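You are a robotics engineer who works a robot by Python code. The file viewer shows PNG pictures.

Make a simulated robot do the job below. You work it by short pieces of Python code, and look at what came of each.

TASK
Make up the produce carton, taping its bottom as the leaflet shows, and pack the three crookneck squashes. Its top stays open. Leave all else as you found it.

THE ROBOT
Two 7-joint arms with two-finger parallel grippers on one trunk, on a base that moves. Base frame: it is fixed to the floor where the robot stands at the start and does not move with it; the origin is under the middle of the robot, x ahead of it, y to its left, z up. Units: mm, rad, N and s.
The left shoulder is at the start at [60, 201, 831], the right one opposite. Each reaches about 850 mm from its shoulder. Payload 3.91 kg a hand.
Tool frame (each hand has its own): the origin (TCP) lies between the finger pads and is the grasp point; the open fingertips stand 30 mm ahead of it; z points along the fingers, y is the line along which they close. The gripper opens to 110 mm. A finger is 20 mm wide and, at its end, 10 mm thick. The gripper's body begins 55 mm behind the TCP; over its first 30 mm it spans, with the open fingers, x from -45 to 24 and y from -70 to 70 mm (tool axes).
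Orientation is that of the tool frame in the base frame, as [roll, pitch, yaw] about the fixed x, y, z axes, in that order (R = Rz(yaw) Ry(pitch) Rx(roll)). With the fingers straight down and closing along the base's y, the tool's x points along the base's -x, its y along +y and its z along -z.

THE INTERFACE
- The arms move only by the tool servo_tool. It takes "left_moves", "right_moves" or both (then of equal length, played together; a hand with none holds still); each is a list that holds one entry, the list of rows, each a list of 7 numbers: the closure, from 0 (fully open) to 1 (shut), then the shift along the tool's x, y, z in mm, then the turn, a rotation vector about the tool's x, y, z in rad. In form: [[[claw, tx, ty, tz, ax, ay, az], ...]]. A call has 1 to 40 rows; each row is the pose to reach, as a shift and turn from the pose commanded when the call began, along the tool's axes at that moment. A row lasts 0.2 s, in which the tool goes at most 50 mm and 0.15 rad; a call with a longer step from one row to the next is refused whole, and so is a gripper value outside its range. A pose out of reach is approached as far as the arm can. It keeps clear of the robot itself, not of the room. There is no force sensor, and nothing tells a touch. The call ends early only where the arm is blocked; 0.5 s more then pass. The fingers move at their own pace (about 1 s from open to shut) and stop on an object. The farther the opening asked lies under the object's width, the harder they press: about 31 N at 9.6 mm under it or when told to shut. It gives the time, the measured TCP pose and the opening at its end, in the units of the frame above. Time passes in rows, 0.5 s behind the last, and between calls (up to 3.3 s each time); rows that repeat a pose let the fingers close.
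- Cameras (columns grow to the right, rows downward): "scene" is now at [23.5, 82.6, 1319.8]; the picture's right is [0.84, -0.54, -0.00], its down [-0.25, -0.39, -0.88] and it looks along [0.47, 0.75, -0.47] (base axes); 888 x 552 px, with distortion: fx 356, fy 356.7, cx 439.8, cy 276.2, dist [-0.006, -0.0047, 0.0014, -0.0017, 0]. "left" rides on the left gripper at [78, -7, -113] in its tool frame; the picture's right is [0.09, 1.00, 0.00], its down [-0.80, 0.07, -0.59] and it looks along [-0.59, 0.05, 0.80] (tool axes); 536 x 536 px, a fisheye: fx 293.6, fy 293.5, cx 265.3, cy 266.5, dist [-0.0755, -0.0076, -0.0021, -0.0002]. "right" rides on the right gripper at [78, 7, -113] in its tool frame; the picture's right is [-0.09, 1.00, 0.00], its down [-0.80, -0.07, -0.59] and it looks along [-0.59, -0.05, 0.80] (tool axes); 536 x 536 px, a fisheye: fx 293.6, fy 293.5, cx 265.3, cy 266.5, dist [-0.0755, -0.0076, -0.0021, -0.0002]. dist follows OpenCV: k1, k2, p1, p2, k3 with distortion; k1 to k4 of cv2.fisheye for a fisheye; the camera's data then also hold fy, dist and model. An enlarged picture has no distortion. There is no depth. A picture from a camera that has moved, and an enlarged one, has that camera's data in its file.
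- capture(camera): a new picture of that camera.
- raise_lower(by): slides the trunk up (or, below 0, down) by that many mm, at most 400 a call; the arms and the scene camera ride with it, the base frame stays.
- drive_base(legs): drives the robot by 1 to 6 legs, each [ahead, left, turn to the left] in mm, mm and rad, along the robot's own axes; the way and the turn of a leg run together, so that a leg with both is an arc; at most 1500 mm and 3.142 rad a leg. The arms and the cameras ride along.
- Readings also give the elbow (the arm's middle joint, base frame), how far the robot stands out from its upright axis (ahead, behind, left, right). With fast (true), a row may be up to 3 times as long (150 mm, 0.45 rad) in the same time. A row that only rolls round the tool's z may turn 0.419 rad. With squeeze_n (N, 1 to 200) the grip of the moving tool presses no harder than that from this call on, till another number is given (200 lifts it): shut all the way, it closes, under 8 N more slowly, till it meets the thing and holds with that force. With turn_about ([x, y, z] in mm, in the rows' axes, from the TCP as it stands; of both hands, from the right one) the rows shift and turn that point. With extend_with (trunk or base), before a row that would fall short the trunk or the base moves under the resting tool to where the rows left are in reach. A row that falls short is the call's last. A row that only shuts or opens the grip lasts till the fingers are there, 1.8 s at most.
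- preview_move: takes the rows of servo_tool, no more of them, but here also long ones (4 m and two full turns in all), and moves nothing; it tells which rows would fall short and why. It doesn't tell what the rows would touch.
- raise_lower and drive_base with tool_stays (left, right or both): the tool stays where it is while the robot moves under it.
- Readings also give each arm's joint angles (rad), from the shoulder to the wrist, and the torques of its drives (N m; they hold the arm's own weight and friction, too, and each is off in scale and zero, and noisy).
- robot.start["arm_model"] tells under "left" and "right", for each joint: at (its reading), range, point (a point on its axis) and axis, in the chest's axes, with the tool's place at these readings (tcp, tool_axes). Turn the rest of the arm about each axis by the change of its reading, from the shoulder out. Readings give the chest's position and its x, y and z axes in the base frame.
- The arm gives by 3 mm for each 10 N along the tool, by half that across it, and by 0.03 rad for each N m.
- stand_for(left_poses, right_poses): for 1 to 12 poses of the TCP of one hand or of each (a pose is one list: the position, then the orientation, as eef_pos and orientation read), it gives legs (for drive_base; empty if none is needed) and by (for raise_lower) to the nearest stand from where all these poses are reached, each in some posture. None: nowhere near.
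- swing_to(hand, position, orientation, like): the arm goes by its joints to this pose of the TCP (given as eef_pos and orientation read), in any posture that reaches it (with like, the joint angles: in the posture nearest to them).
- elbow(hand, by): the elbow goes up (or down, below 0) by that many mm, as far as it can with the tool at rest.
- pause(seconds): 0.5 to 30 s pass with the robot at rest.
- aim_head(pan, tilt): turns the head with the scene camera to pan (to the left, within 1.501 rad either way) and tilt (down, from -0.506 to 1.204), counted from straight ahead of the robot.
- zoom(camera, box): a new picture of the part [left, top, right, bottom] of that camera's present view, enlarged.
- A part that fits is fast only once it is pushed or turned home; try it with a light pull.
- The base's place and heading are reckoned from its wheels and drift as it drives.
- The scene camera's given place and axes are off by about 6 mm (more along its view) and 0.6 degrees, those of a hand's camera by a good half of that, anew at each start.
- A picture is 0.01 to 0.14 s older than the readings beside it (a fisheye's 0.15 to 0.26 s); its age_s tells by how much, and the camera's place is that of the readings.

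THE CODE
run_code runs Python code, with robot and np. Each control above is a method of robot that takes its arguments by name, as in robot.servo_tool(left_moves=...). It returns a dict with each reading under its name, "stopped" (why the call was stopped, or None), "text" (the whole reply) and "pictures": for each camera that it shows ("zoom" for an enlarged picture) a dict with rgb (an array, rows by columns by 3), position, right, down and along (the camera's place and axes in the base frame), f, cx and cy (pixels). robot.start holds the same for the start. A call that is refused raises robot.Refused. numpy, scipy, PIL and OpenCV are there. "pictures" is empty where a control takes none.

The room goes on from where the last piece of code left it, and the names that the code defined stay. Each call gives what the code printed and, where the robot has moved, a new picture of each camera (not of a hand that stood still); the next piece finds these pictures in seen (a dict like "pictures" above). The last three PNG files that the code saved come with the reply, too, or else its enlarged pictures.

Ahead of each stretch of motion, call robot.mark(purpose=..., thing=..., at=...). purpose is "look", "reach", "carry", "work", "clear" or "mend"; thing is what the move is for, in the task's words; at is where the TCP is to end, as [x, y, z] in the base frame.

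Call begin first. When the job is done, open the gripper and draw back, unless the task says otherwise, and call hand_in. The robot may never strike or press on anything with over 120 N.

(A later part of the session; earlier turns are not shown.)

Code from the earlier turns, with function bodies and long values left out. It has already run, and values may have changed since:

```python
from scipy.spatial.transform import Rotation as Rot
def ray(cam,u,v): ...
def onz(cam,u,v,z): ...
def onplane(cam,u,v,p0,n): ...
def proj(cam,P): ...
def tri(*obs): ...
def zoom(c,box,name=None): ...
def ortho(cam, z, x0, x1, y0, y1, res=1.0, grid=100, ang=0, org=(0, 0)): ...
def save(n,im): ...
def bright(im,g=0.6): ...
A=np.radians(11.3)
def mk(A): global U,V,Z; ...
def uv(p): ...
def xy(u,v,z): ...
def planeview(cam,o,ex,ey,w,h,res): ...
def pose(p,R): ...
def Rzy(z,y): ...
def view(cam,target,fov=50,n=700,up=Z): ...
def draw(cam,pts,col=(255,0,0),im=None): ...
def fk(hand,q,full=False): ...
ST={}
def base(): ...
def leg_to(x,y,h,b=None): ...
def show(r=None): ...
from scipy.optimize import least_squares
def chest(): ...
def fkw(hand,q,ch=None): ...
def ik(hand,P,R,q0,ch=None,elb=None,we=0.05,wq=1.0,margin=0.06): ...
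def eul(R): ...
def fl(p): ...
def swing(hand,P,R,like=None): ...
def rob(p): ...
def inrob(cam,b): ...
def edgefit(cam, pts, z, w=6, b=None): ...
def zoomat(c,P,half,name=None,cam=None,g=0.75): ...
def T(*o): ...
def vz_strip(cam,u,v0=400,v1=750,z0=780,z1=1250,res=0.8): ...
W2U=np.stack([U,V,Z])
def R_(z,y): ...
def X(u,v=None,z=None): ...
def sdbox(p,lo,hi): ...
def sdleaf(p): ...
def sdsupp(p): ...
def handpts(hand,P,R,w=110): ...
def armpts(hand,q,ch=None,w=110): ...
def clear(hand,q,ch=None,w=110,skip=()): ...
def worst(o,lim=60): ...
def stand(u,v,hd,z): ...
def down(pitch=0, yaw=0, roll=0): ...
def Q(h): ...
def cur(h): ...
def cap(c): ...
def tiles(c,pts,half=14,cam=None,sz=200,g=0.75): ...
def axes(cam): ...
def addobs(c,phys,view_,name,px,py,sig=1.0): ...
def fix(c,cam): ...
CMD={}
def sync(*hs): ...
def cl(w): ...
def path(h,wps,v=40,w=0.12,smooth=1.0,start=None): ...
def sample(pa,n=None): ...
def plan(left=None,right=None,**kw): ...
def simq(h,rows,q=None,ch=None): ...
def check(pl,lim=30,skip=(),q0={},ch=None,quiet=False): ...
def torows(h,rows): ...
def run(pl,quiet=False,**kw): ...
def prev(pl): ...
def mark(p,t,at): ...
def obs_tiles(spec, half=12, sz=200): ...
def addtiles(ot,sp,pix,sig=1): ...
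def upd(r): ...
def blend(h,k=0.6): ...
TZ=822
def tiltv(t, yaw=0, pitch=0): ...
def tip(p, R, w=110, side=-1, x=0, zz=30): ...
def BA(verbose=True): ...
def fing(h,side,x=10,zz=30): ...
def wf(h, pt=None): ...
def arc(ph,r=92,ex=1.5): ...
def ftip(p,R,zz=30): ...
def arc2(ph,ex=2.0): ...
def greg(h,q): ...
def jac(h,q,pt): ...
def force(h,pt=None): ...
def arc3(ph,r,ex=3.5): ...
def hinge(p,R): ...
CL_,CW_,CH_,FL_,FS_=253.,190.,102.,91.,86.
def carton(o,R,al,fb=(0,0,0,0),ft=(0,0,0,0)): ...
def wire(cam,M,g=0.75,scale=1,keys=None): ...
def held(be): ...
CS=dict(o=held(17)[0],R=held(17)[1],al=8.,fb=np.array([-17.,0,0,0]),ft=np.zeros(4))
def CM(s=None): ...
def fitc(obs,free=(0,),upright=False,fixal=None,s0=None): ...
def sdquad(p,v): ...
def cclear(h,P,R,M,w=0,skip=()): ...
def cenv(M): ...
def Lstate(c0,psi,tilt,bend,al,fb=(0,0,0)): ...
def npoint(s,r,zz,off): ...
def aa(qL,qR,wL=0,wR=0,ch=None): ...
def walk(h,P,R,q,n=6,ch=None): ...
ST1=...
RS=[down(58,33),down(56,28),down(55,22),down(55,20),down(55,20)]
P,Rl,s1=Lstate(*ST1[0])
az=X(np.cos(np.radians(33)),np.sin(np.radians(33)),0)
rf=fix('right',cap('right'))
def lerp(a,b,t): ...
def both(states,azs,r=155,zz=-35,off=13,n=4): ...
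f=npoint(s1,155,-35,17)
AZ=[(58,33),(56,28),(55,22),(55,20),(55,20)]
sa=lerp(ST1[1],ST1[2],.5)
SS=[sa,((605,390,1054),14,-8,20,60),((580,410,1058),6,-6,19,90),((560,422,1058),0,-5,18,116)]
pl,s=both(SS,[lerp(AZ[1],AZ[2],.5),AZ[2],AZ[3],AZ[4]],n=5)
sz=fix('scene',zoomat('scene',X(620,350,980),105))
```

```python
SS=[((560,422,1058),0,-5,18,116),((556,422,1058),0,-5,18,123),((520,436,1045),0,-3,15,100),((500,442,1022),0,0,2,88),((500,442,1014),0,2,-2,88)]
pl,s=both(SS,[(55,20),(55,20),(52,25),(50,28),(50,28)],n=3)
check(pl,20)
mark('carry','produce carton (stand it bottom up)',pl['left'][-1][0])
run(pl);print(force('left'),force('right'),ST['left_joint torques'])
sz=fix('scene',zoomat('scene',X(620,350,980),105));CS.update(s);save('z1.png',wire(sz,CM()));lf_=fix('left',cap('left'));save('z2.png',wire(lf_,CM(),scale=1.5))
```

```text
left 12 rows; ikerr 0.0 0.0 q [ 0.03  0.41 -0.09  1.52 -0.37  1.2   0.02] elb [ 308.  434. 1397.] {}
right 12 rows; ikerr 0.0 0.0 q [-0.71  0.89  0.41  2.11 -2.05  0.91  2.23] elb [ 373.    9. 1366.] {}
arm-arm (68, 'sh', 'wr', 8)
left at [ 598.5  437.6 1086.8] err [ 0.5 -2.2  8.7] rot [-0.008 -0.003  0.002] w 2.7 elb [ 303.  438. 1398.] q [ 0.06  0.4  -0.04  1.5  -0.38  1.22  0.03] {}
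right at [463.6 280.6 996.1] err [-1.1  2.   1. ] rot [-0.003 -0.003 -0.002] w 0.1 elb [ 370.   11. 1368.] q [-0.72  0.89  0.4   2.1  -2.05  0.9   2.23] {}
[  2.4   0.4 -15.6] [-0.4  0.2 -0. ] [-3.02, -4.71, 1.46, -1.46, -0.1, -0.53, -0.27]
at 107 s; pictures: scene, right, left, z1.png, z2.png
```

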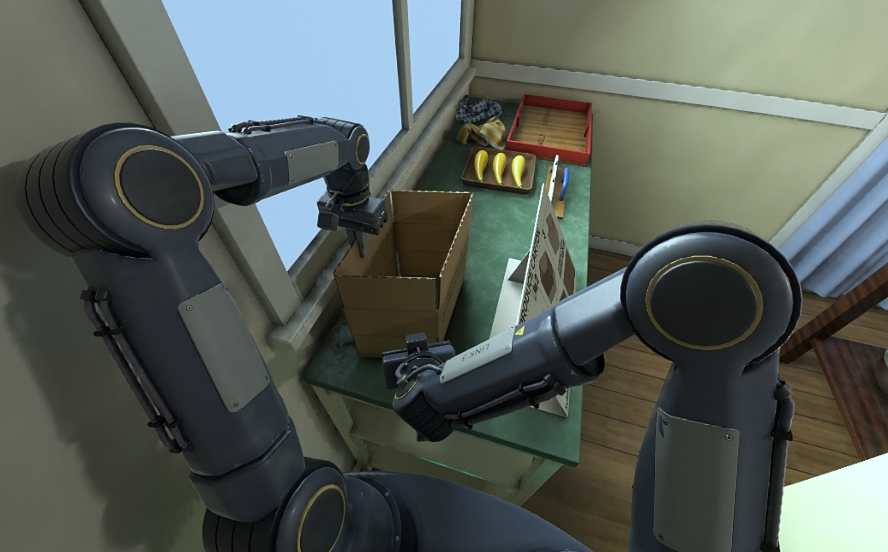

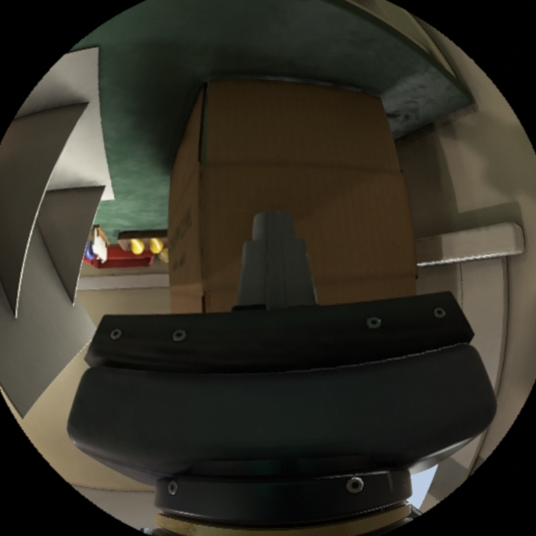

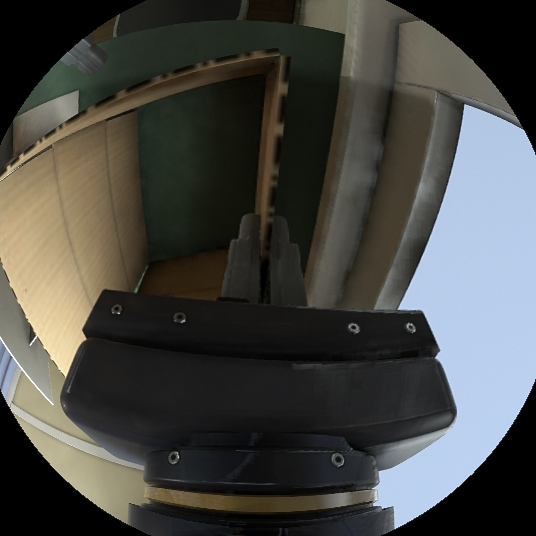

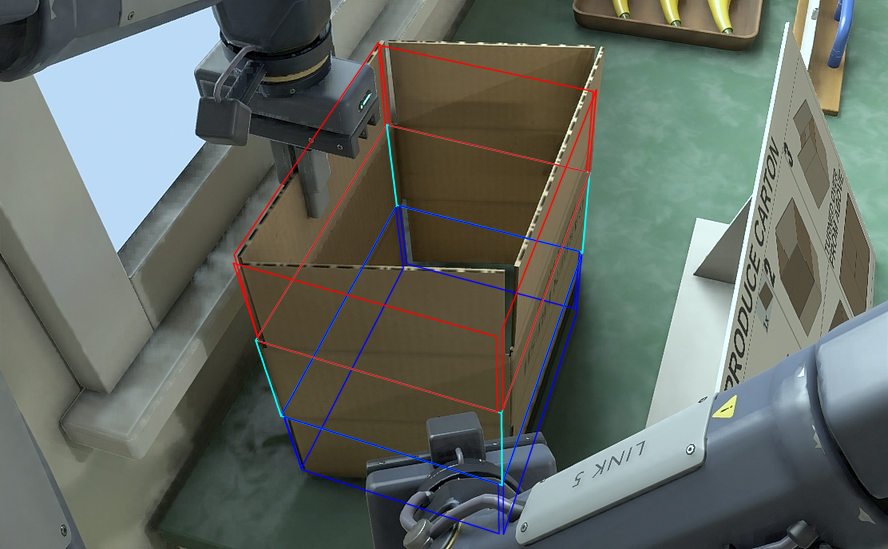

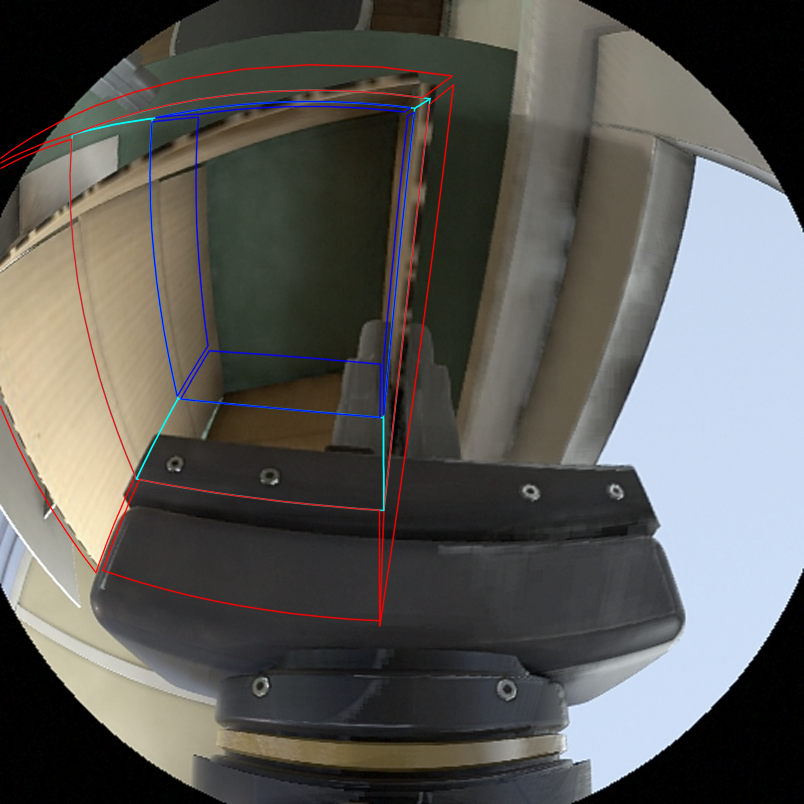

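```python
HG=np.array([0,0,72.])
ob=[(sz,'bN',2,241,264),(sz,'bN',3,504,270),(sz,'bR',2,517,264),(sz,'bR',3,602,47),(sz,'bF',2,592,45),(sz,'bF',3,387,43),(sz,'bLf',2,380,42),(sz,'bLf',3,237,258),(sz,'wR',1,511,351),(sz,'wLf',0,262,343),(sz,'wF',0,392,124)]
CS['al']=103;fitc(ob,free=(0,))
run(plan(left=[(CMD['left'][0]+X(0,-1,6.5),None,None,10)],smooth=0),quiet=True);print(force('left'),uv(cur('left')[0]))
pL,RL=cur('left')
for hd_,vc in((20,120),(20,100),(25,100)):
    ch=stand(111,vc,hd_,ST['chest position'][2]);q=Q('left')
    for t in np.linspace(0,1,6)[1:]:
        q,_,_=ik('left',pL,RL,q,stand(111,120+(vc-120)*t,hd_*t,ch[0][2]))
    Rf=W2U.T@Rot.from_euler('y',-np.radians(25)).as_matrix()@W2U@down(0,90)
    qr,e1,e2=walk('right',X(760,302,1081),Rf,Q('right'),12,ch)
    print(hd_,vc,q.round(2),worst(clear('left',q,ch,0),40),qr.round(2),e1,worst(clear('right',qr,ch,0),40),aa(q,qr,0,40,ch))
```

```text
o [513.4 445.8 997.1] yaw,pitch,roll [-0.5 -1.8 -1.9] al 103.6 fb [2.2 0.  0.  0. ] ft [0. 0. 0. 0.] res [2.3 2.4 3.3 1.2 6.4 5.5 1.4 0.7 4.2 3.5 1.3]
[-0.4 -0.  -2.9] [ 598.902  437.835 1085.8  ]
20 120 [-0.21  0.74  0.07  1.17 -0.43  1.35  0.04] {'wall': (30, 'body')} [-0.2   1.03  0.48  0.91 -1.1   1.26 -0.5 ] 0.0 {} (32, 'body', 'body')
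20 100 [-0.18  0.74  0.07  1.14 -0.43  1.35  0.  ] {'wall': (30, 'body')} [-0.24  1.08  0.49  0.82 -1.11  1.29 -0.51] 0.0 {} (32, 'body', 'body')
25 100 [-0.26  0.83  0.09  1.04 -0.44  1.39 -0.01] {'wall': (30, 'body')} [-0.15  0.99  0.46  0.95 -1.09  1.26 -0.46] 0.0 {} (32, 'body', 'body')
at 108 s; pictures: scene
```

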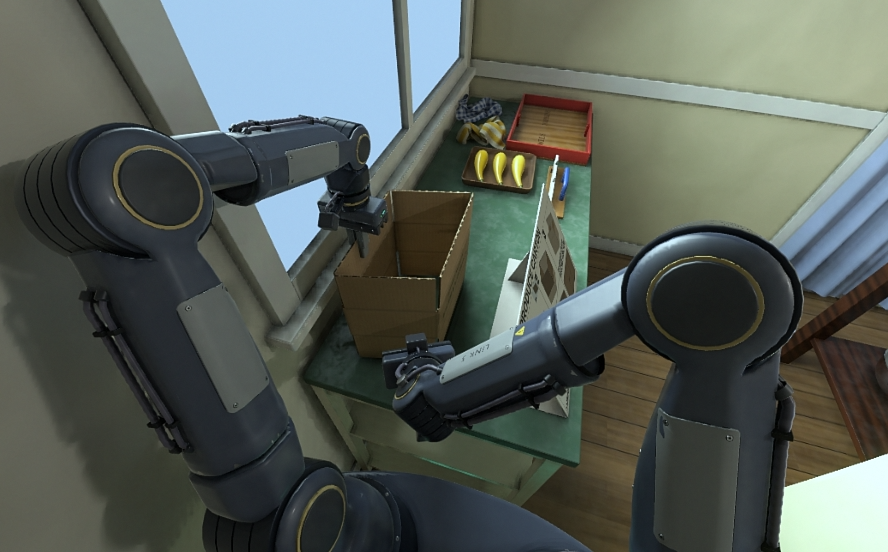

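```python
sz=fix('scene',zoomat('scene',X(620,350,980),105));lf_=fix('left',cap('left'))
zl=fix('left',zoomat('left',X(500,440,1100),45,'z2.png'))
def fitdims(obs):
    def f(x):
        global CL_,CW_
        CL_,CW_=x[4],x[5];M=carton(X(x[0],x[1],TZ+CH_+FL_),Rot.from_euler('z',A+x[2]).as_matrix(),x[3],(2,0,0,0));e=[]
        for cam,k,i,px,py in obs:
            o,d=ray(cam,px,py);dd=M[k][i]-o;e.append(dd-d*(dd@d))
        return np.ravel(e)
    r=least_squares(f,[500,442,0,103,253,190]);print(r.x,np.linalg.norm(f(r.x).reshape(-1,3),axis=1).round(1));return r.x
x=fitdims([(sz,)+o[1:] for o in ob])
CS.update(o=X(x[0],x[1],1015),R=Rot.from_euler('z',A+x[2]).as_matrix(),al=x[3],fb=np.array([2.,0,0,0]))
save('z1.png',wire(sz,CM()));save('z3.png',wire(lf_,CM(),scale=1.5))
```

```text
[498.685 435.91    0.008 104.938 255.62  180.987] [1.  2.2 2.7 2.9 4.  1.9 2.4 2.  1.  0.6 1.2]
at 108 s; pictures: z2.png, z1.png, z3.png
```

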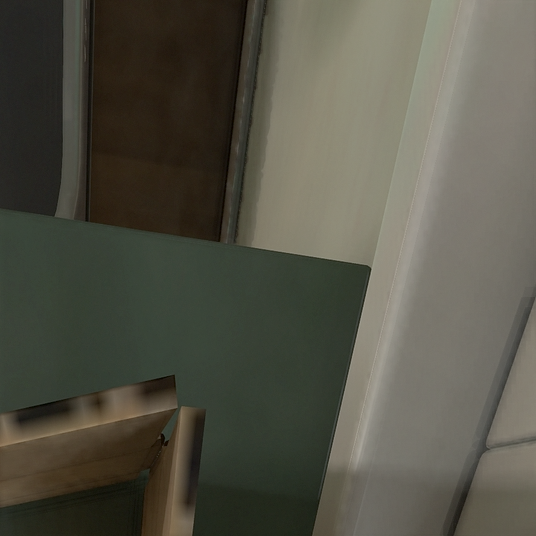

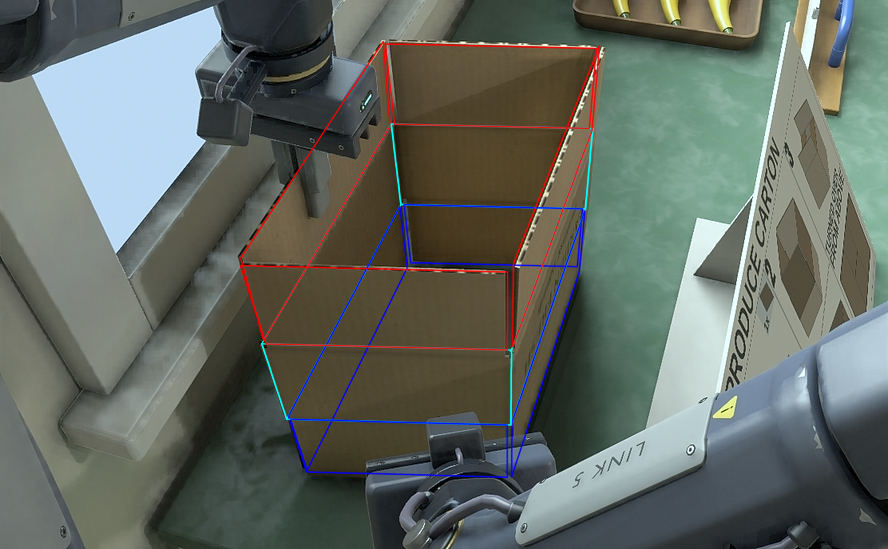

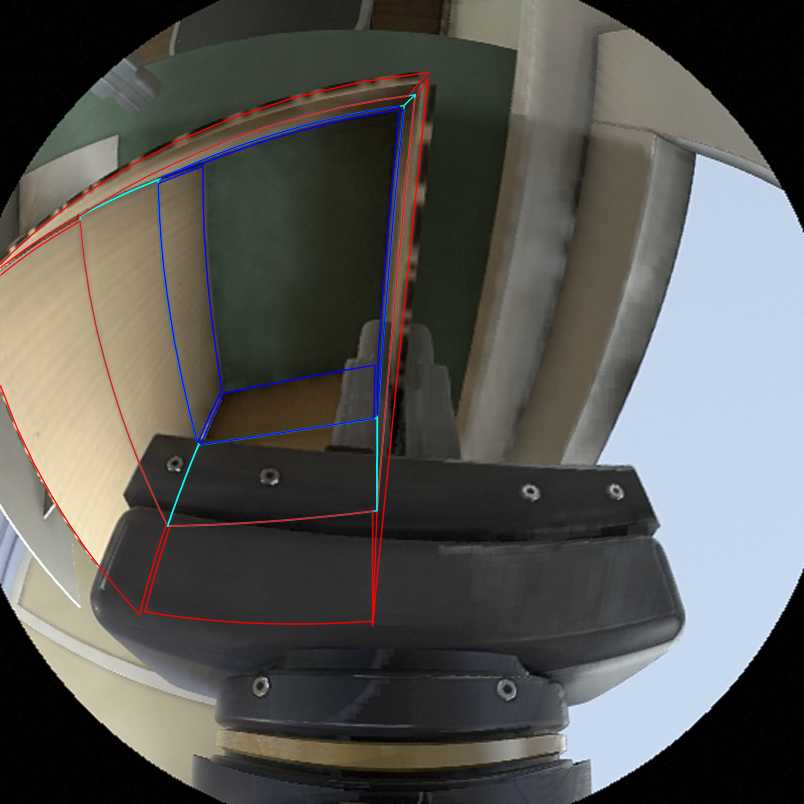

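```python
CW_=182.;CL_=255.
def foldR(pitch,dal=0):
    # closing along u, camera toward the leaflet, fingers leaning away from the robot by pitch
    return W2U.T@Rot.from_euler('z',np.radians(dal)).as_matrix()@Rot.from_euler('y',-np.radians(pitch)).as_matrix()@W2U@down(0,90)
blend('right')
pl=plan(right=[(X(455,272,1110),down(38,40),None),(X(500,272,1185),foldR(25,-25),cl(30)),(X(590,280,1195),foldR(20,5),cl(60))]);check(pl,30)
print([cclear('right',P,R,CM(),110*(1-c)) for P,R,c in pl['right']])
```

```text
right 17 rows; ikerr 0.0 0.0 q [-0.54  0.95  0.8   1.02 -1.07  1.56 -0.48] elb [ 410.  -14. 1341.] {}
arm-arm (28, 'fa', 'wr', 10)
[{}, {}, {}, {}, {}, {}, {}, {}, {}, {}, {}, {}, {}, {}, {}, {}, {}]
at 108 s; pictures: none, as the robot has not moved
```

```python
pl=plan(right=[(X(455,262,1110),down(38,40),None),(X(505,255,1185),foldR(25,-25),cl(30)),(X(600,272,1195),foldR(22,5),cl(60))]);check(pl,30)
mark('reach','produce carton (far short flap)',X(775,300,1081))
run(pl)
b=base();r=upd(robot.drive_base(legs=[leg_to(b[0],b[1],A+np.radians(20))],tool_stays='both'));show();sync()
r=upd(robot.aim_head(pan=0.1,tilt=0.85))
print(force('left'),worst(clear('left',Q('left'),None,0),40))
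sz=fix('scene',zoomat('scene',X(620,350,980),105));save('z1.png',wire(sz,CM()))
```

```text
right 17 rows; ikerr 0.0 0.0 q [-0.52  0.93  0.79  1.04 -1.09  1.53 -0.48] elb [ 409.  -22. 1344.] {}
arm-arm (43, 'fa', 'wr', 11)
right at [ 599.5  271.1 1193.8] err [-0.5 -0.9 -1.2] rot [-0.001  0.005  0.004] w 60.1 elb [ 398.  -20. 1351.] q [-0.55  0.9   0.7   1.05 -1.01  1.5  -0.51] {}
t 115.9 stopped None base [ 84.5   143.6     0.552] uv [111.    124.259] chest 1108.3 out [613.0, 287.0, 312.0, 335.0]
  left [ 598.4  437.3 1086. ] z [-0.    0.03 -1.  ] y [-0.002  1.     0.03 ] w 2.9 elb [ 290.  443. 1364.] q [-0.22  0.73  0.08  1.19 -0.43  1.35  0.06]
  right [ 598.9  272.  1195.1] z [ 0.369  0.039 -0.928] y [-0.924 -0.086 -0.371] w 60.1 elb [ 429.  -37. 1386.] q [-0.22  0.59  0.65  1.38 -0.93  1.42 -0.36]
[-1.3  0.3  0.6] {'wall': (30, 'body')}
at 117 s; pictures: scene, right, z1.png
```

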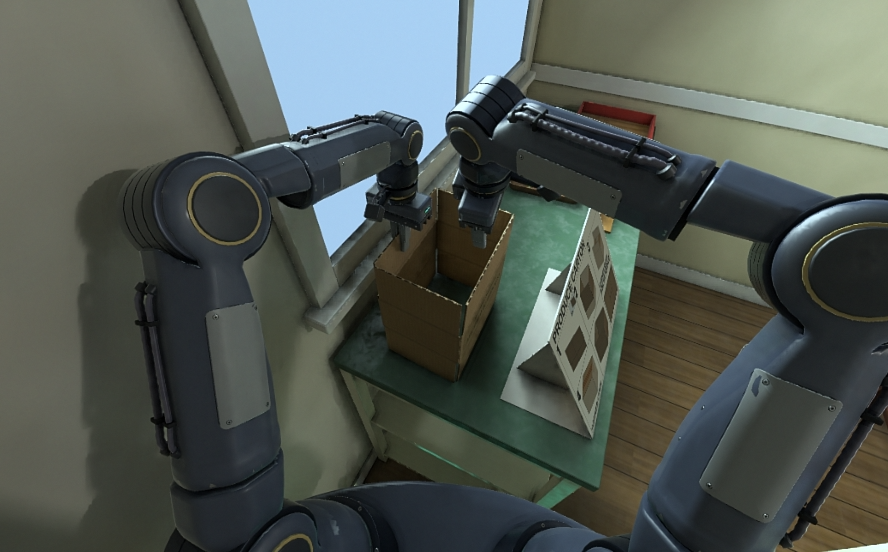

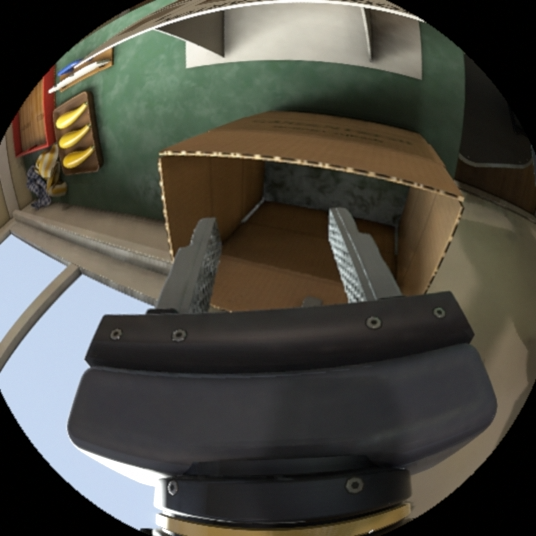

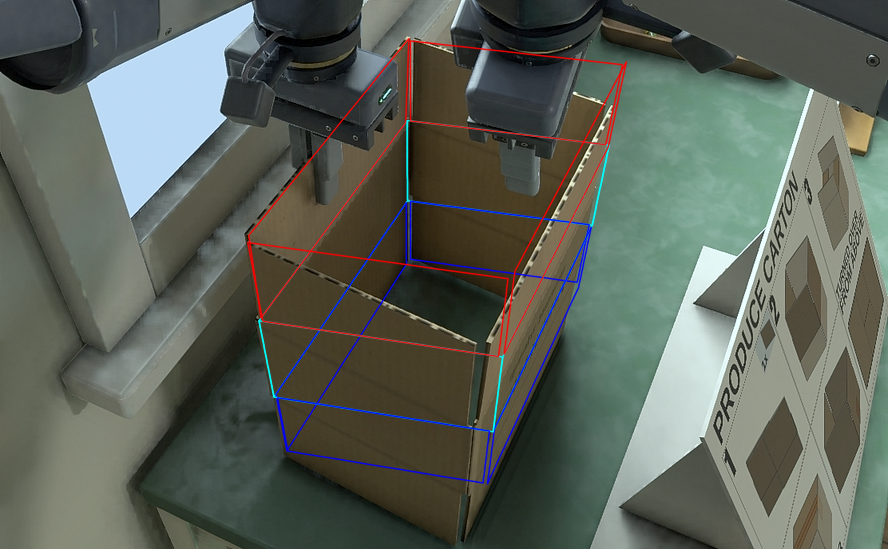

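```python
rf=fix('right',cap('right'))
ob=[(sz,'bN',2,252,243),(sz,'bN',3,475,343),(sz,'bR',2,490,340),(sz,'bR',3,613,107),(sz,'bF',2,604,101),(sz,'bF',3,414,39),(sz,'bLf',2,407,39),(sz,'bLf',3,247,237),(sz,'wR',1,477,424),(sz,'wLf',0,260,319),(sz,'wF',0,408,120),(rf,'bR',3,160,153),(rf,'bR',2,464,197)]
fitc(ob,free=(0,),upright=True);save('z1.png',wire(sz,CM()))
print(uv(CM()['wR'][0]),uv(CM()['wR'][1]))
```

```text
o [ 499.8  435.3 1014.9] yaw,pitch,roll [ 0.5 -0.1 -0.1] al 85.8 fb [1.2 0.  0.  0. ] ft [0. 0. 0. 0.] res [2.8 4.5 1.  2.2 5.1 3.1 2.  2.4 1.1 0.4 0.7 0.8 2. ]
[ 742.817  255.778 1015.682] [ 487.825  253.722 1015.34 ]
at 117 s; pictures: z1.png
```

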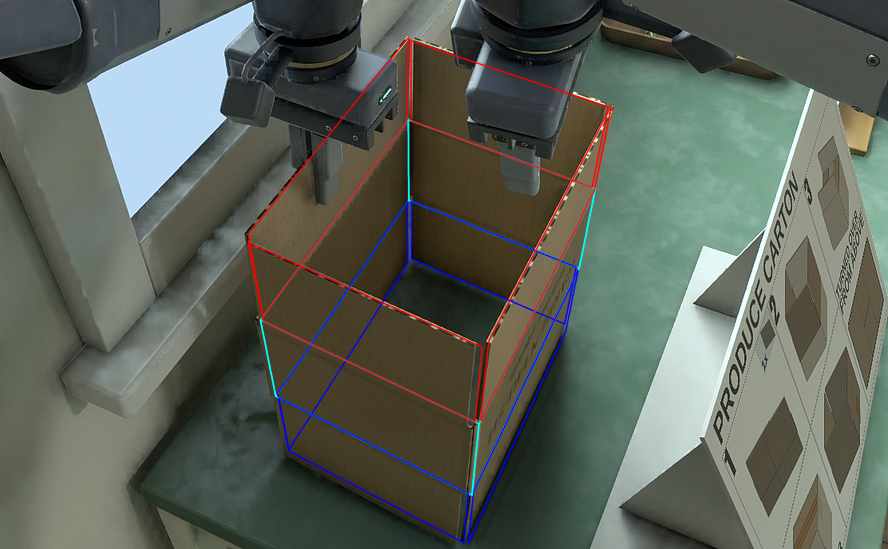

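```python
UF=755.;ZS=1011.
def Fpose(ph,r=62,v=301):
    a=np.radians(ph);return X(UF+1.5-r*np.sin(a),v,ZS+r*np.cos(a)),foldR(ph)
P15,R15=Fpose(15)
pl=plan(right=[(X(700,296,1160),foldR(18),cl(60)),(P15+X(-5,0,55),R15,cl(60)),(P15,R15,cl(60),20)],left=[(CMD['left'][0]+X(0,0,-2),None,None)]);check(pl,25)
print([cclear('right',P,R,CM(),110*(1-c)) for P,R,c in pl['right']])
run(pl);run(plan(right=[(None,None,1.0)],smooth=0))
pl=plan(right=[Fpose(p)+(None,) for p in(25,35,45)]);check(pl,25)
mark('work','produce carton (fold the far short flap)',pl['right'][-1][0])
run(pl);print(force('left'),force('right'))
CS['fb']=np.array([2.,45,0,0]);CS['al']=90
sz=fix('scene',zoomat('scene',X(620,350,980),105));save('z1.png',wire(sz,CM(),keys='wb'))
```

```text
left 9 rows; ikerr 0.0 0.0 q [-0.22  0.74  0.08  1.19 -0.43  1.34  0.05] elb [ 295.  445. 1360.] {}
right 9 rows; ikerr 0.0 0.0 q [-0.16  1.05  0.55  0.87 -1.    1.38 -0.56] elb [ 515.   41. 1283.] {}
arm-arm (24, 'body', 'body', 4)
[{}, {}, {}, {}, {'fing': (20, 'bF')}, {'fing': (21, 'bF')}, {'fing': (17, 'bF')}, {'body': (23, 'bR'), 'fing': (12, 'bF')}, {'body': (21, 'bR'), 'fing': (13, 'bF')}]
left at [ 599.1  439.3 1086.9] err [0.7 2.  2.9] rot [0.001 0.002 0.003] w 2.9 elb [ 290.  443. 1364.] q [-0.22  0.73  0.08  1.19 -0.43  1.35  0.06] {'wall': (29, 'body')}
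right at [ 739.7  302.9 1070.4] err [-0.8  1.9 -0.5] rot [ 0.001  0.    -0.   ] w 60.1 elb [ 510.   42. 1287.] q [-0.17  1.04  0.54  0.89 -0.99  1.37 -0.55] {}
right at [ 740.5  302.2 1069.5] err [ 0.   1.2 -1.4] rot [ 0.005  0.003 -0.01 ] w 3.3 elb [ 512.   39. 1283.] q [-0.17  1.04  0.54  0.88 -0.98  1.38 -0.55] {}
right 7 rows; ikerr 0.0 0.0 q [-0.29  0.88  0.33  1.45 -1.52  1.03  0.11] elb [ 475.   36. 1335.] {}
arm-arm (11, 'body', 'wr', 6)
right at [ 712.8  302.1 1052.7] err [ 0.2  1.1 -2.1] rot [ 0.004  0.01  -0.015] w 3.0 elb [ 473.   40. 1339.] q [-0.3   0.88  0.31  1.45 -1.5   1.03  0.12] {}
[ 1.9  0.3 -4.5] [-2.1  1.2  4.1]
at 123 s; pictures: scene, right, z1.png
```

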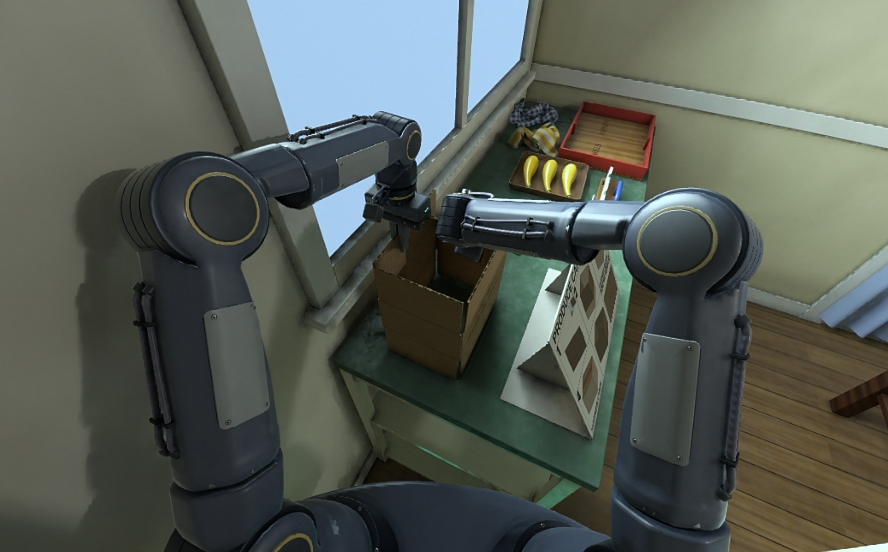

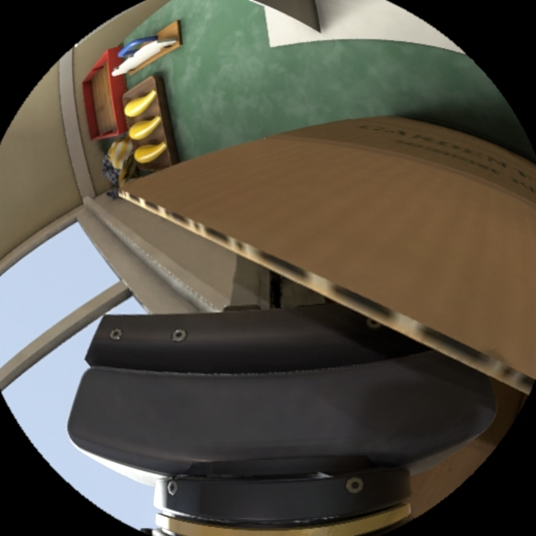

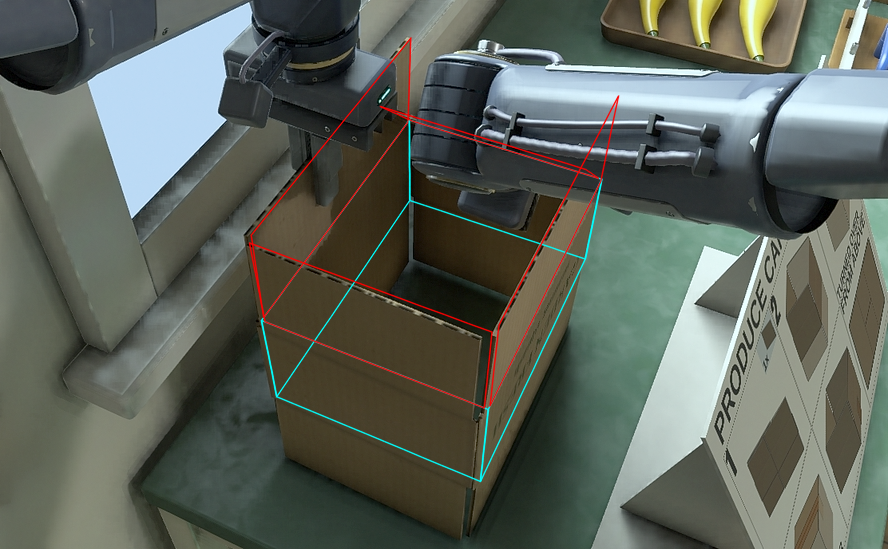

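```python
def Fpush(ph,r,pitch,w=65,v=301):
    a=np.radians(ph);R=foldR(pitch);t=3.0
    c=np.array([UF-r*np.sin(a)+t*np.cos(a),v,ZS+r*np.cos(a)+t*np.sin(a)])
    if ph>90+pitch: c=c+10*uv(R[:,1])     # the fingertip's outer corner bears
    return tip(c,R,w,side=-1),R,cl(w)
print(uv(foldR(0)[:,1]))
seq=[Fpush(45,40,45,14),Fpush(50,62,38,50),Fpush(65,62,28),Fpush(80,60,18),Fpush(95,56,10),Fpush(112,44,6),Fpush(128,42,5)]
pl=plan(right=[s+(12,) for s in seq]);check(pl,25)
CS['fb'][1]=128;print([cclear('right',P,R,CM(),110*(1-c),skip=('bF',)) for P,R,c in pl['right']][::3])
mark('work','produce carton (fold the far short flap)',pl['right'][-1][0])
run(pl);print(force('left'),force('right'))
sz=fix('scene',zoomat('scene',X(620,350,980),105));save('z1.png',wire(sz,CM(),keys='wb'))
```

```text
[-1.  0.  0.]
right 12 rows; ikerr 0.0 0.0 q [-0.11  1.04  0.57  1.1  -0.9   1.33 -0.44] elb [ 521.   27. 1279.] {}
arm-arm (12, 'body', 'wr', 0)
[{'j7': (13, 'bR'), 'cam': (13, 'bR'), 'body': (20, 'bR'), 'fing': (28, 'wF')}, {'j7': (22, 'bR'), 'cam': (22, 'bR'), 'body': (20, 'bR')}, {'j7': (25, 'bR'), 'cam': (25, 'bR'), 'body': (20, 'bR')}, {'j7': (14, 'bR'), 'cam': (12, 'bR'), 'body': (19, 'bR')}]
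right at [ 672.2  303.8 1016.4] err [-2.9  2.8  2.7] rot [-0.001 -0.007  0.005] w 64.6 elb [ 513.   29. 1287.] q [-0.13  1.02  0.54  1.11 -0.87  1.32 -0.44] {}
[-0.7  0.4 -3.7] [ 2.5  0.7 -2.7]
at 126 s; pictures: scene, right, z1.png
```

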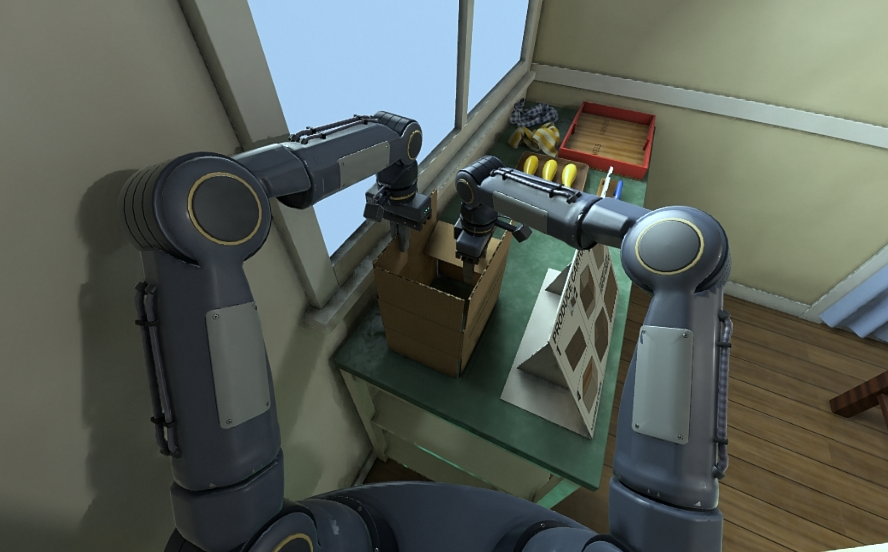

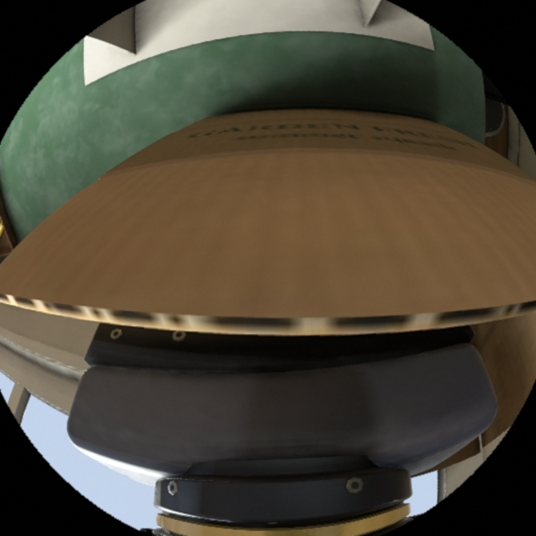

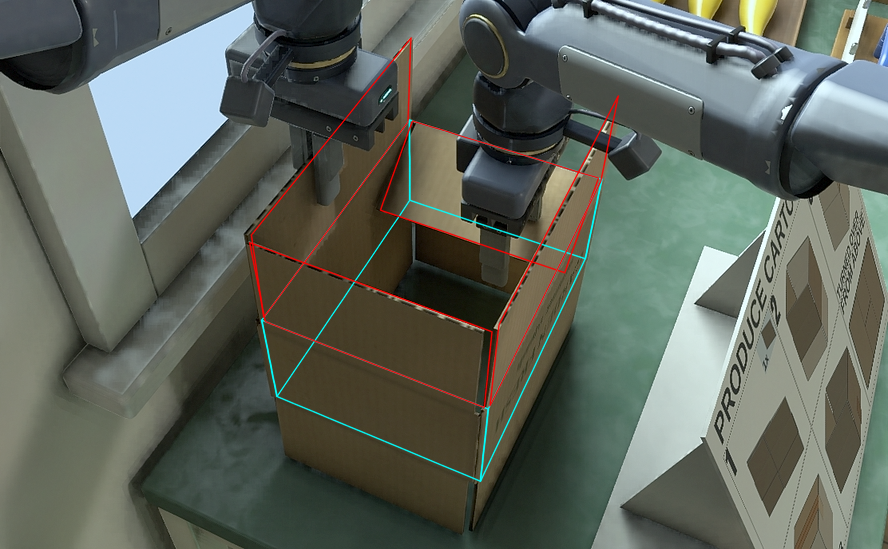

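```python
UN=500.
def Npush(ph,r,pitch,w=65,v=301,t=3.0):
    a=np.radians(ph);R=foldR(pitch)
    c=np.array([UN+r*np.sin(a)-t*np.cos(a),v,ZS+r*np.cos(a)+t*np.sin(a)])
    if ph>90-pitch: c=c-10*uv(R[:,1])
    return tip(c,R,w,side=1),R,cl(w)
blend('right',0.3)
P0,R0,c0=Npush(0,62,5,t=14)
pl=plan(right=[(X(665,300,1090),foldR(8),None),(X(630,297,1150),foldR(8),None),(P0+X(0,-2,50),R0,None),(P0,R0,None,20)]);check(pl,25)
CS['fb'][1]=90;print([cclear('right',P,R,CM(),110*(1-c),skip=('bF',)) for P,R,c in pl['right']])
mark('reach','produce carton (near short flap)',P0)
run(pl)
sz=fix('scene',zoomat('scene',X(620,350,980),105));save('z1.png',wire(sz,CM(),keys='wb'))
```

```text
right 11 rows; ikerr 0.0 0.0 q [-0.27  0.72  0.64  1.49 -0.73  1.37 -0.14] elb [ 451.   -2. 1367.] {}
arm-arm (19, 'body', 'body', 1)
[{'j7': (16, 'bR'), 'cam': (12, 'bR'), 'body': (21, 'bR')}, {'body': (21, 'bR')}, {}, {}, {}, {}, {'fing': (19, 'bN')}, {'fing': (17, 'bN')}, {'fing': (13, 'bN')}, {'fing': (13, 'bN')}, {'fing': (13, 'bN')}]
right at [ 517.1  300.9 1103.3] err [ 1.3 -0.1 -2.4] rot [ 0.002  0.002 -0.   ] w 65.1 elb [ 450.   -4. 1366.] q [-0.26  0.72  0.65  1.5  -0.74  1.37 -0.13] {}
at 128 s; pictures: scene, right, z1.png
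```

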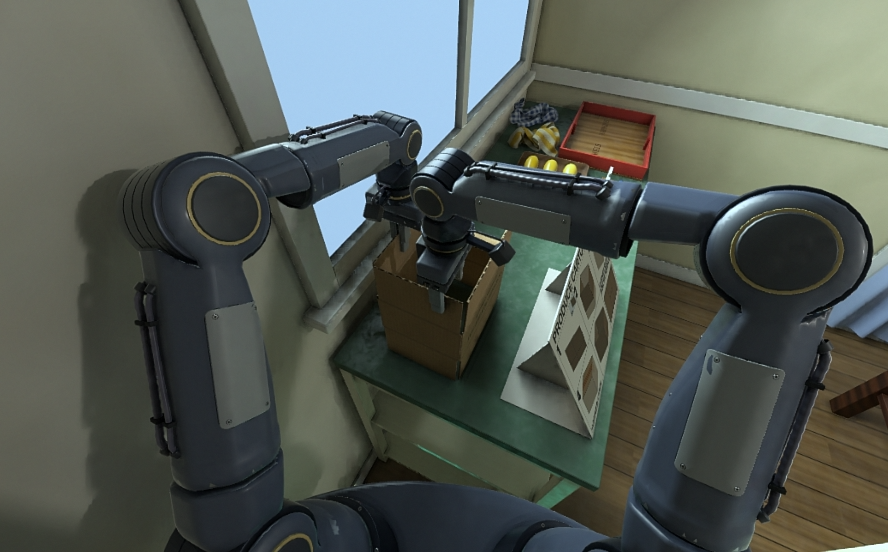

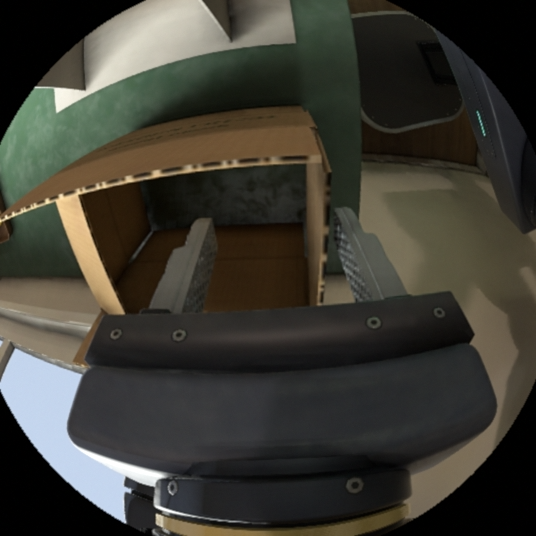

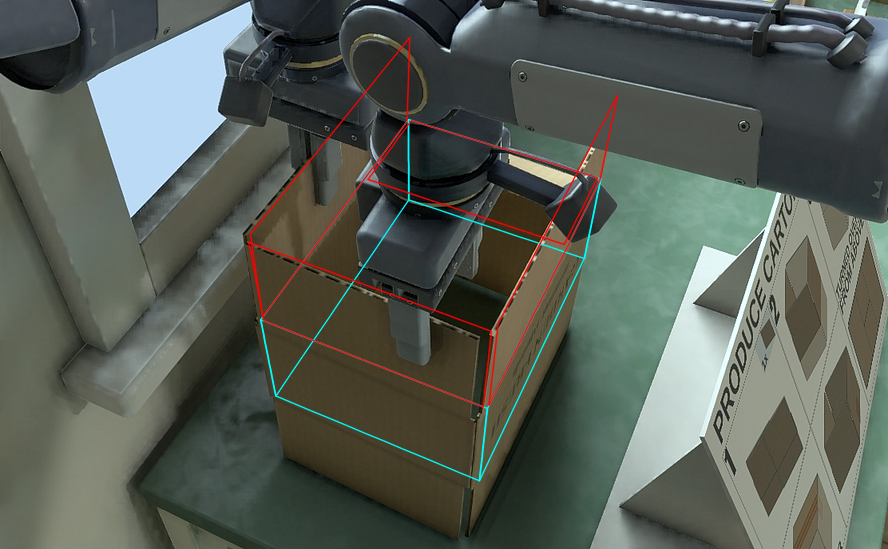

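```python
rf=fix('right',cap('right'))
zr=fix('right',zoomat('right',X(710,330,1015),70))
save('z1.png',wire(zr,CM(),keys='wb'))
for p in[(78,195),(100,262),(125,313)]:
    o,d=ray(rf,*p);best=min((np.linalg.norm(np.cross(np.cross(X(UF-86*np.sin(a),0,ZS+86*np.cos(a))-o,V)/1,np.zeros(3)))+abs((X(UF-86*np.sin(a),0,ZS+86*np.cos(a))-o)@np.cross(d,V))/np.linalg.norm(np.cross(d,V)),np.degrees(a)) for a in np.radians(np.arange(40,135,0.5)));print(best)
```

```text
(np.float64(0.32957293397398907), np.float64(65.5))
(np.float64(0.24404838014026886), np.float64(64.0))
(np.float64(0.14364015843776806), np.float64(64.0))
at 128 s; pictures: z1.png
```

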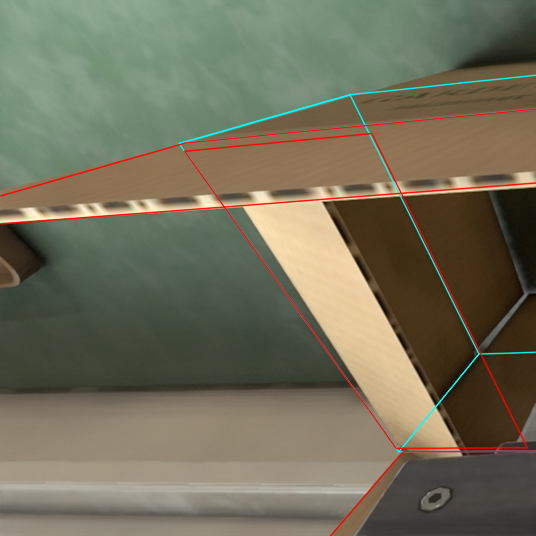

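```python
blend('right')
def Npose(ph,r=62,v=299):
    a=np.radians(ph);return X(UN-1.5*np.cos(a)+r*np.sin(a),v,ZS+1.5+r*np.cos(a)),foldR(-ph)
P0,R0=Npose(0)
run(plan(right=[(P0+X(-3,0,0),R0,cl(20),15),(P0,None,1.0,1.5)],smooth=0.3),quiet=True);print(ST['right_gripper_width'])
pl=plan(right=[Npose(p)+(None,) for p in(10,20,30,43)]);check(pl,25)
mark('work','produce carton (fold the near short flap)',pl['right'][-1][0])
run(pl);print(force('left'),force('right'))
CS['fb']=np.array([2.,60,0,43])
sz=fix('scene',zoomat('scene',X(620,350,980),105));save('z1.png',wire(sz,CM(),keys='wb'))
```

```text
2.8
right 9 rows; ikerr 0.0 0.0 q [-0.03  1.14  0.74  1.   -0.31  1.8  -0.43] elb [ 540.   23. 1244.] {}
arm-arm (19, 'wr', 'wr', 3)
right at [ 542.4  298.9 1057.4] err [ 1.2 -0.1 -0.4] rot [-0.001 -0.005  0.003] w 2.8 elb [ 539.   24. 1245.] q [-0.03  1.13  0.74  1.01 -0.31  1.79 -0.44] {}
[-0.7 -0.4 -3.9] [-0.9  0.5  1.8]
at 132 s; pictures: scene, right, z1.png
```

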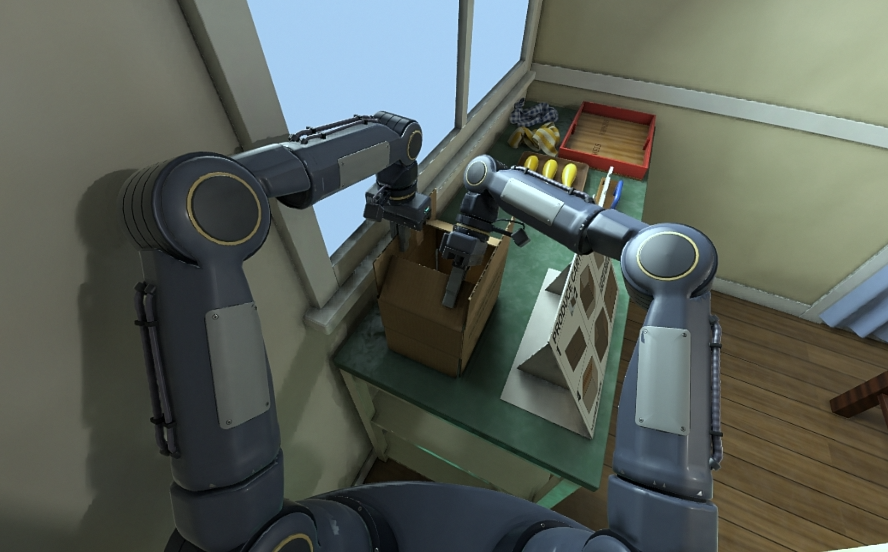

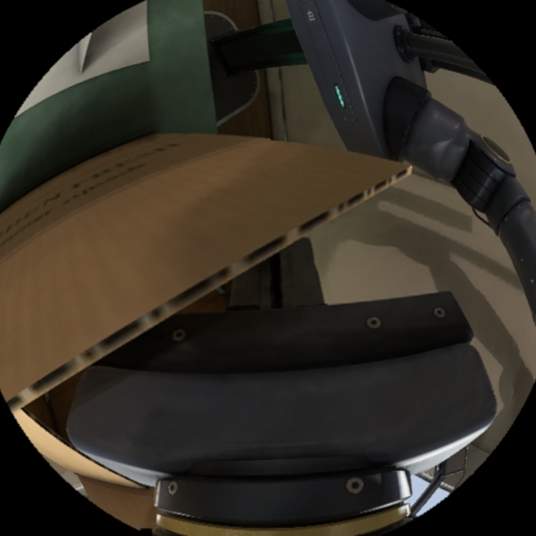

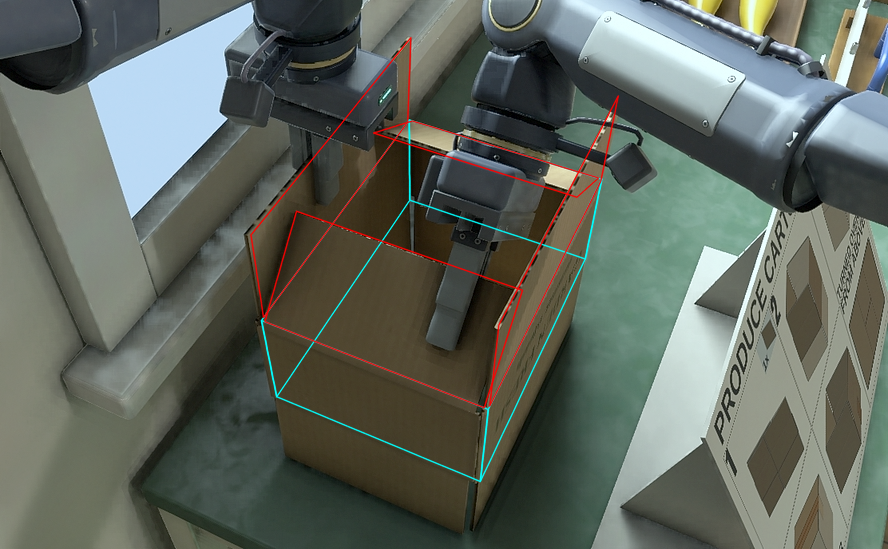

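```python
seq=[Npush(43,40,-43,14,299),Npush(50,62,-36,50,299),Npush(65,62,-24,65,299),Npush(80,60,-12,65,299),Npush(95,56,-3,65,299),Npush(113,44,0,65,299),Npush(132,42,0,65,299)]
Rv=foldR(0)
seq2=[(X(572,297,1050),Rv,cl(70),18),(X(595,294,1096),Rv,cl(90),18),(X(630,290,1098),Rv,0.0,12),(X(630,288,1075),Rv,0.0,12),(X(628,287,1041),Rv,0.0,12)]
pl=plan(right=[s+(12,) for s in seq]+seq2);check(pl,25)
mark('work','produce carton (fold and hold the short flaps)',pl['right'][-1][0])
run(pl);print(force('left'),force('right'))
CS['fb']=np.array([2.,92,0,92])
sz=fix('scene',zoomat('scene',X(620,350,980),105));save('z1.png',wire(sz,CM(),keys='wb'))
lf_=fix('left',cap('left'));save('z2.png',bright(lf_['rgb'],0.7))
```

```text
right 26 rows; ikerr 0.0 0.0 q [-0.11  0.92  0.58  1.24 -0.78  1.37 -0.41] elb [ 506.    7. 1308.] {}
arm-arm (21, 'body', 'body', 3)
right at [ 628.1  287.4 1042.3] err [0.1 0.4 1.3] rot [ 0.003  0.006 -0.001] w 109.4 elb [ 501.    6. 1312.] q [-0.11  0.92  0.58  1.24 -0.76  1.37 -0.42] {}
[ 0.6  1.1 -3.4] [ 0.9 -0.9 -3.3]
at 138 s; pictures: scene, right, z1.png, z2.png
```

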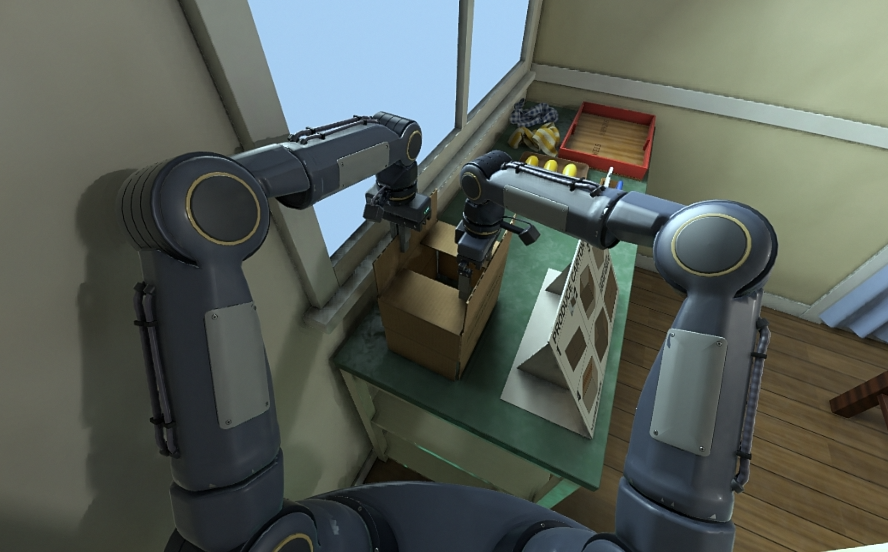

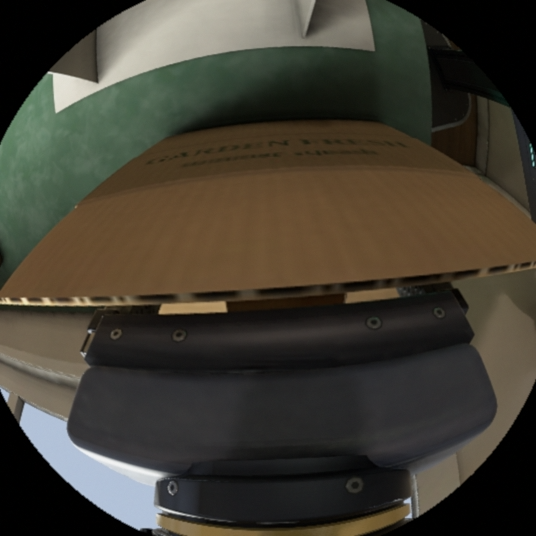

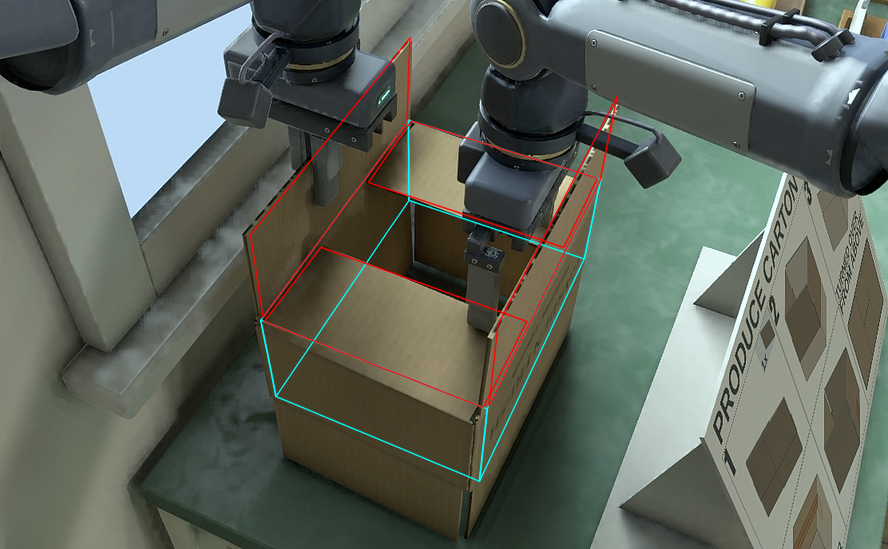

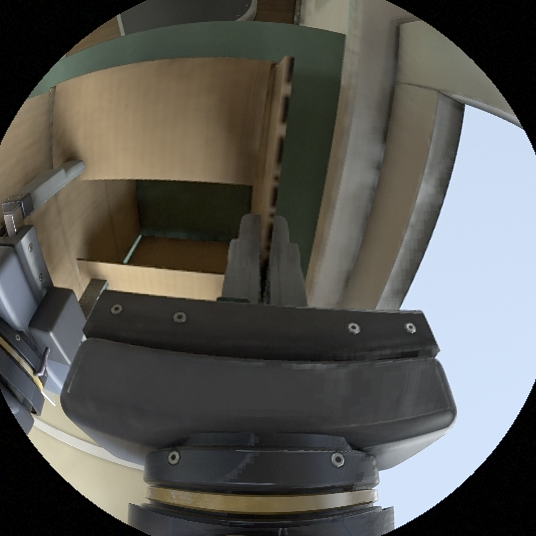

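```python
VL=437.5;ZL=1015.
def Lpush(th,r,u=522,pitch=22,w=45,tilt=0):
    a=np.radians(th);R=tiltv(tilt,0,pitch);t=2.0
    c=np.array([u,VL-r*np.sin(a)+t*np.cos(a),ZL+r*np.cos(a)+t*np.sin(a)+10*np.sin(np.radians(pitch))*np.sin(a)])
    return tip(c,R,w,side=1),R,cl(w)
sync('left')
seq=[Lpush(2,48,598,0,14)+(6,),Lpush(0,72,560,12,36)+(20,),Lpush(0,80,522,22)+(20,),Lpush(15,73)+(10,),Lpush(32,66)+(10,),Lpush(50,60)+(10,),Lpush(70,58)+(10,),Lpush(88,58)+(8,)]
pl=plan(left=seq,smooth=0.6);check(pl,30)
print([cclear('left',P,R,CM(),110*(1-c),skip=('bLf',)) for P,R,c in pl['left']][::3])
```

```text
left 18 rows; ikerr 0.0 0.0 q [-0.34  0.39  0.06  1.97 -0.62  0.61  0.46] elb [ 189.  437. 1417.] {'wall': (26, 'el', 4)}
arm-arm (31, 'body', 'wr', 3)
[{}, {}, {}, {}, {}, {'fing': (14, 'bN')}]
at 138 s; pictures: none, as the robot has not moved
```

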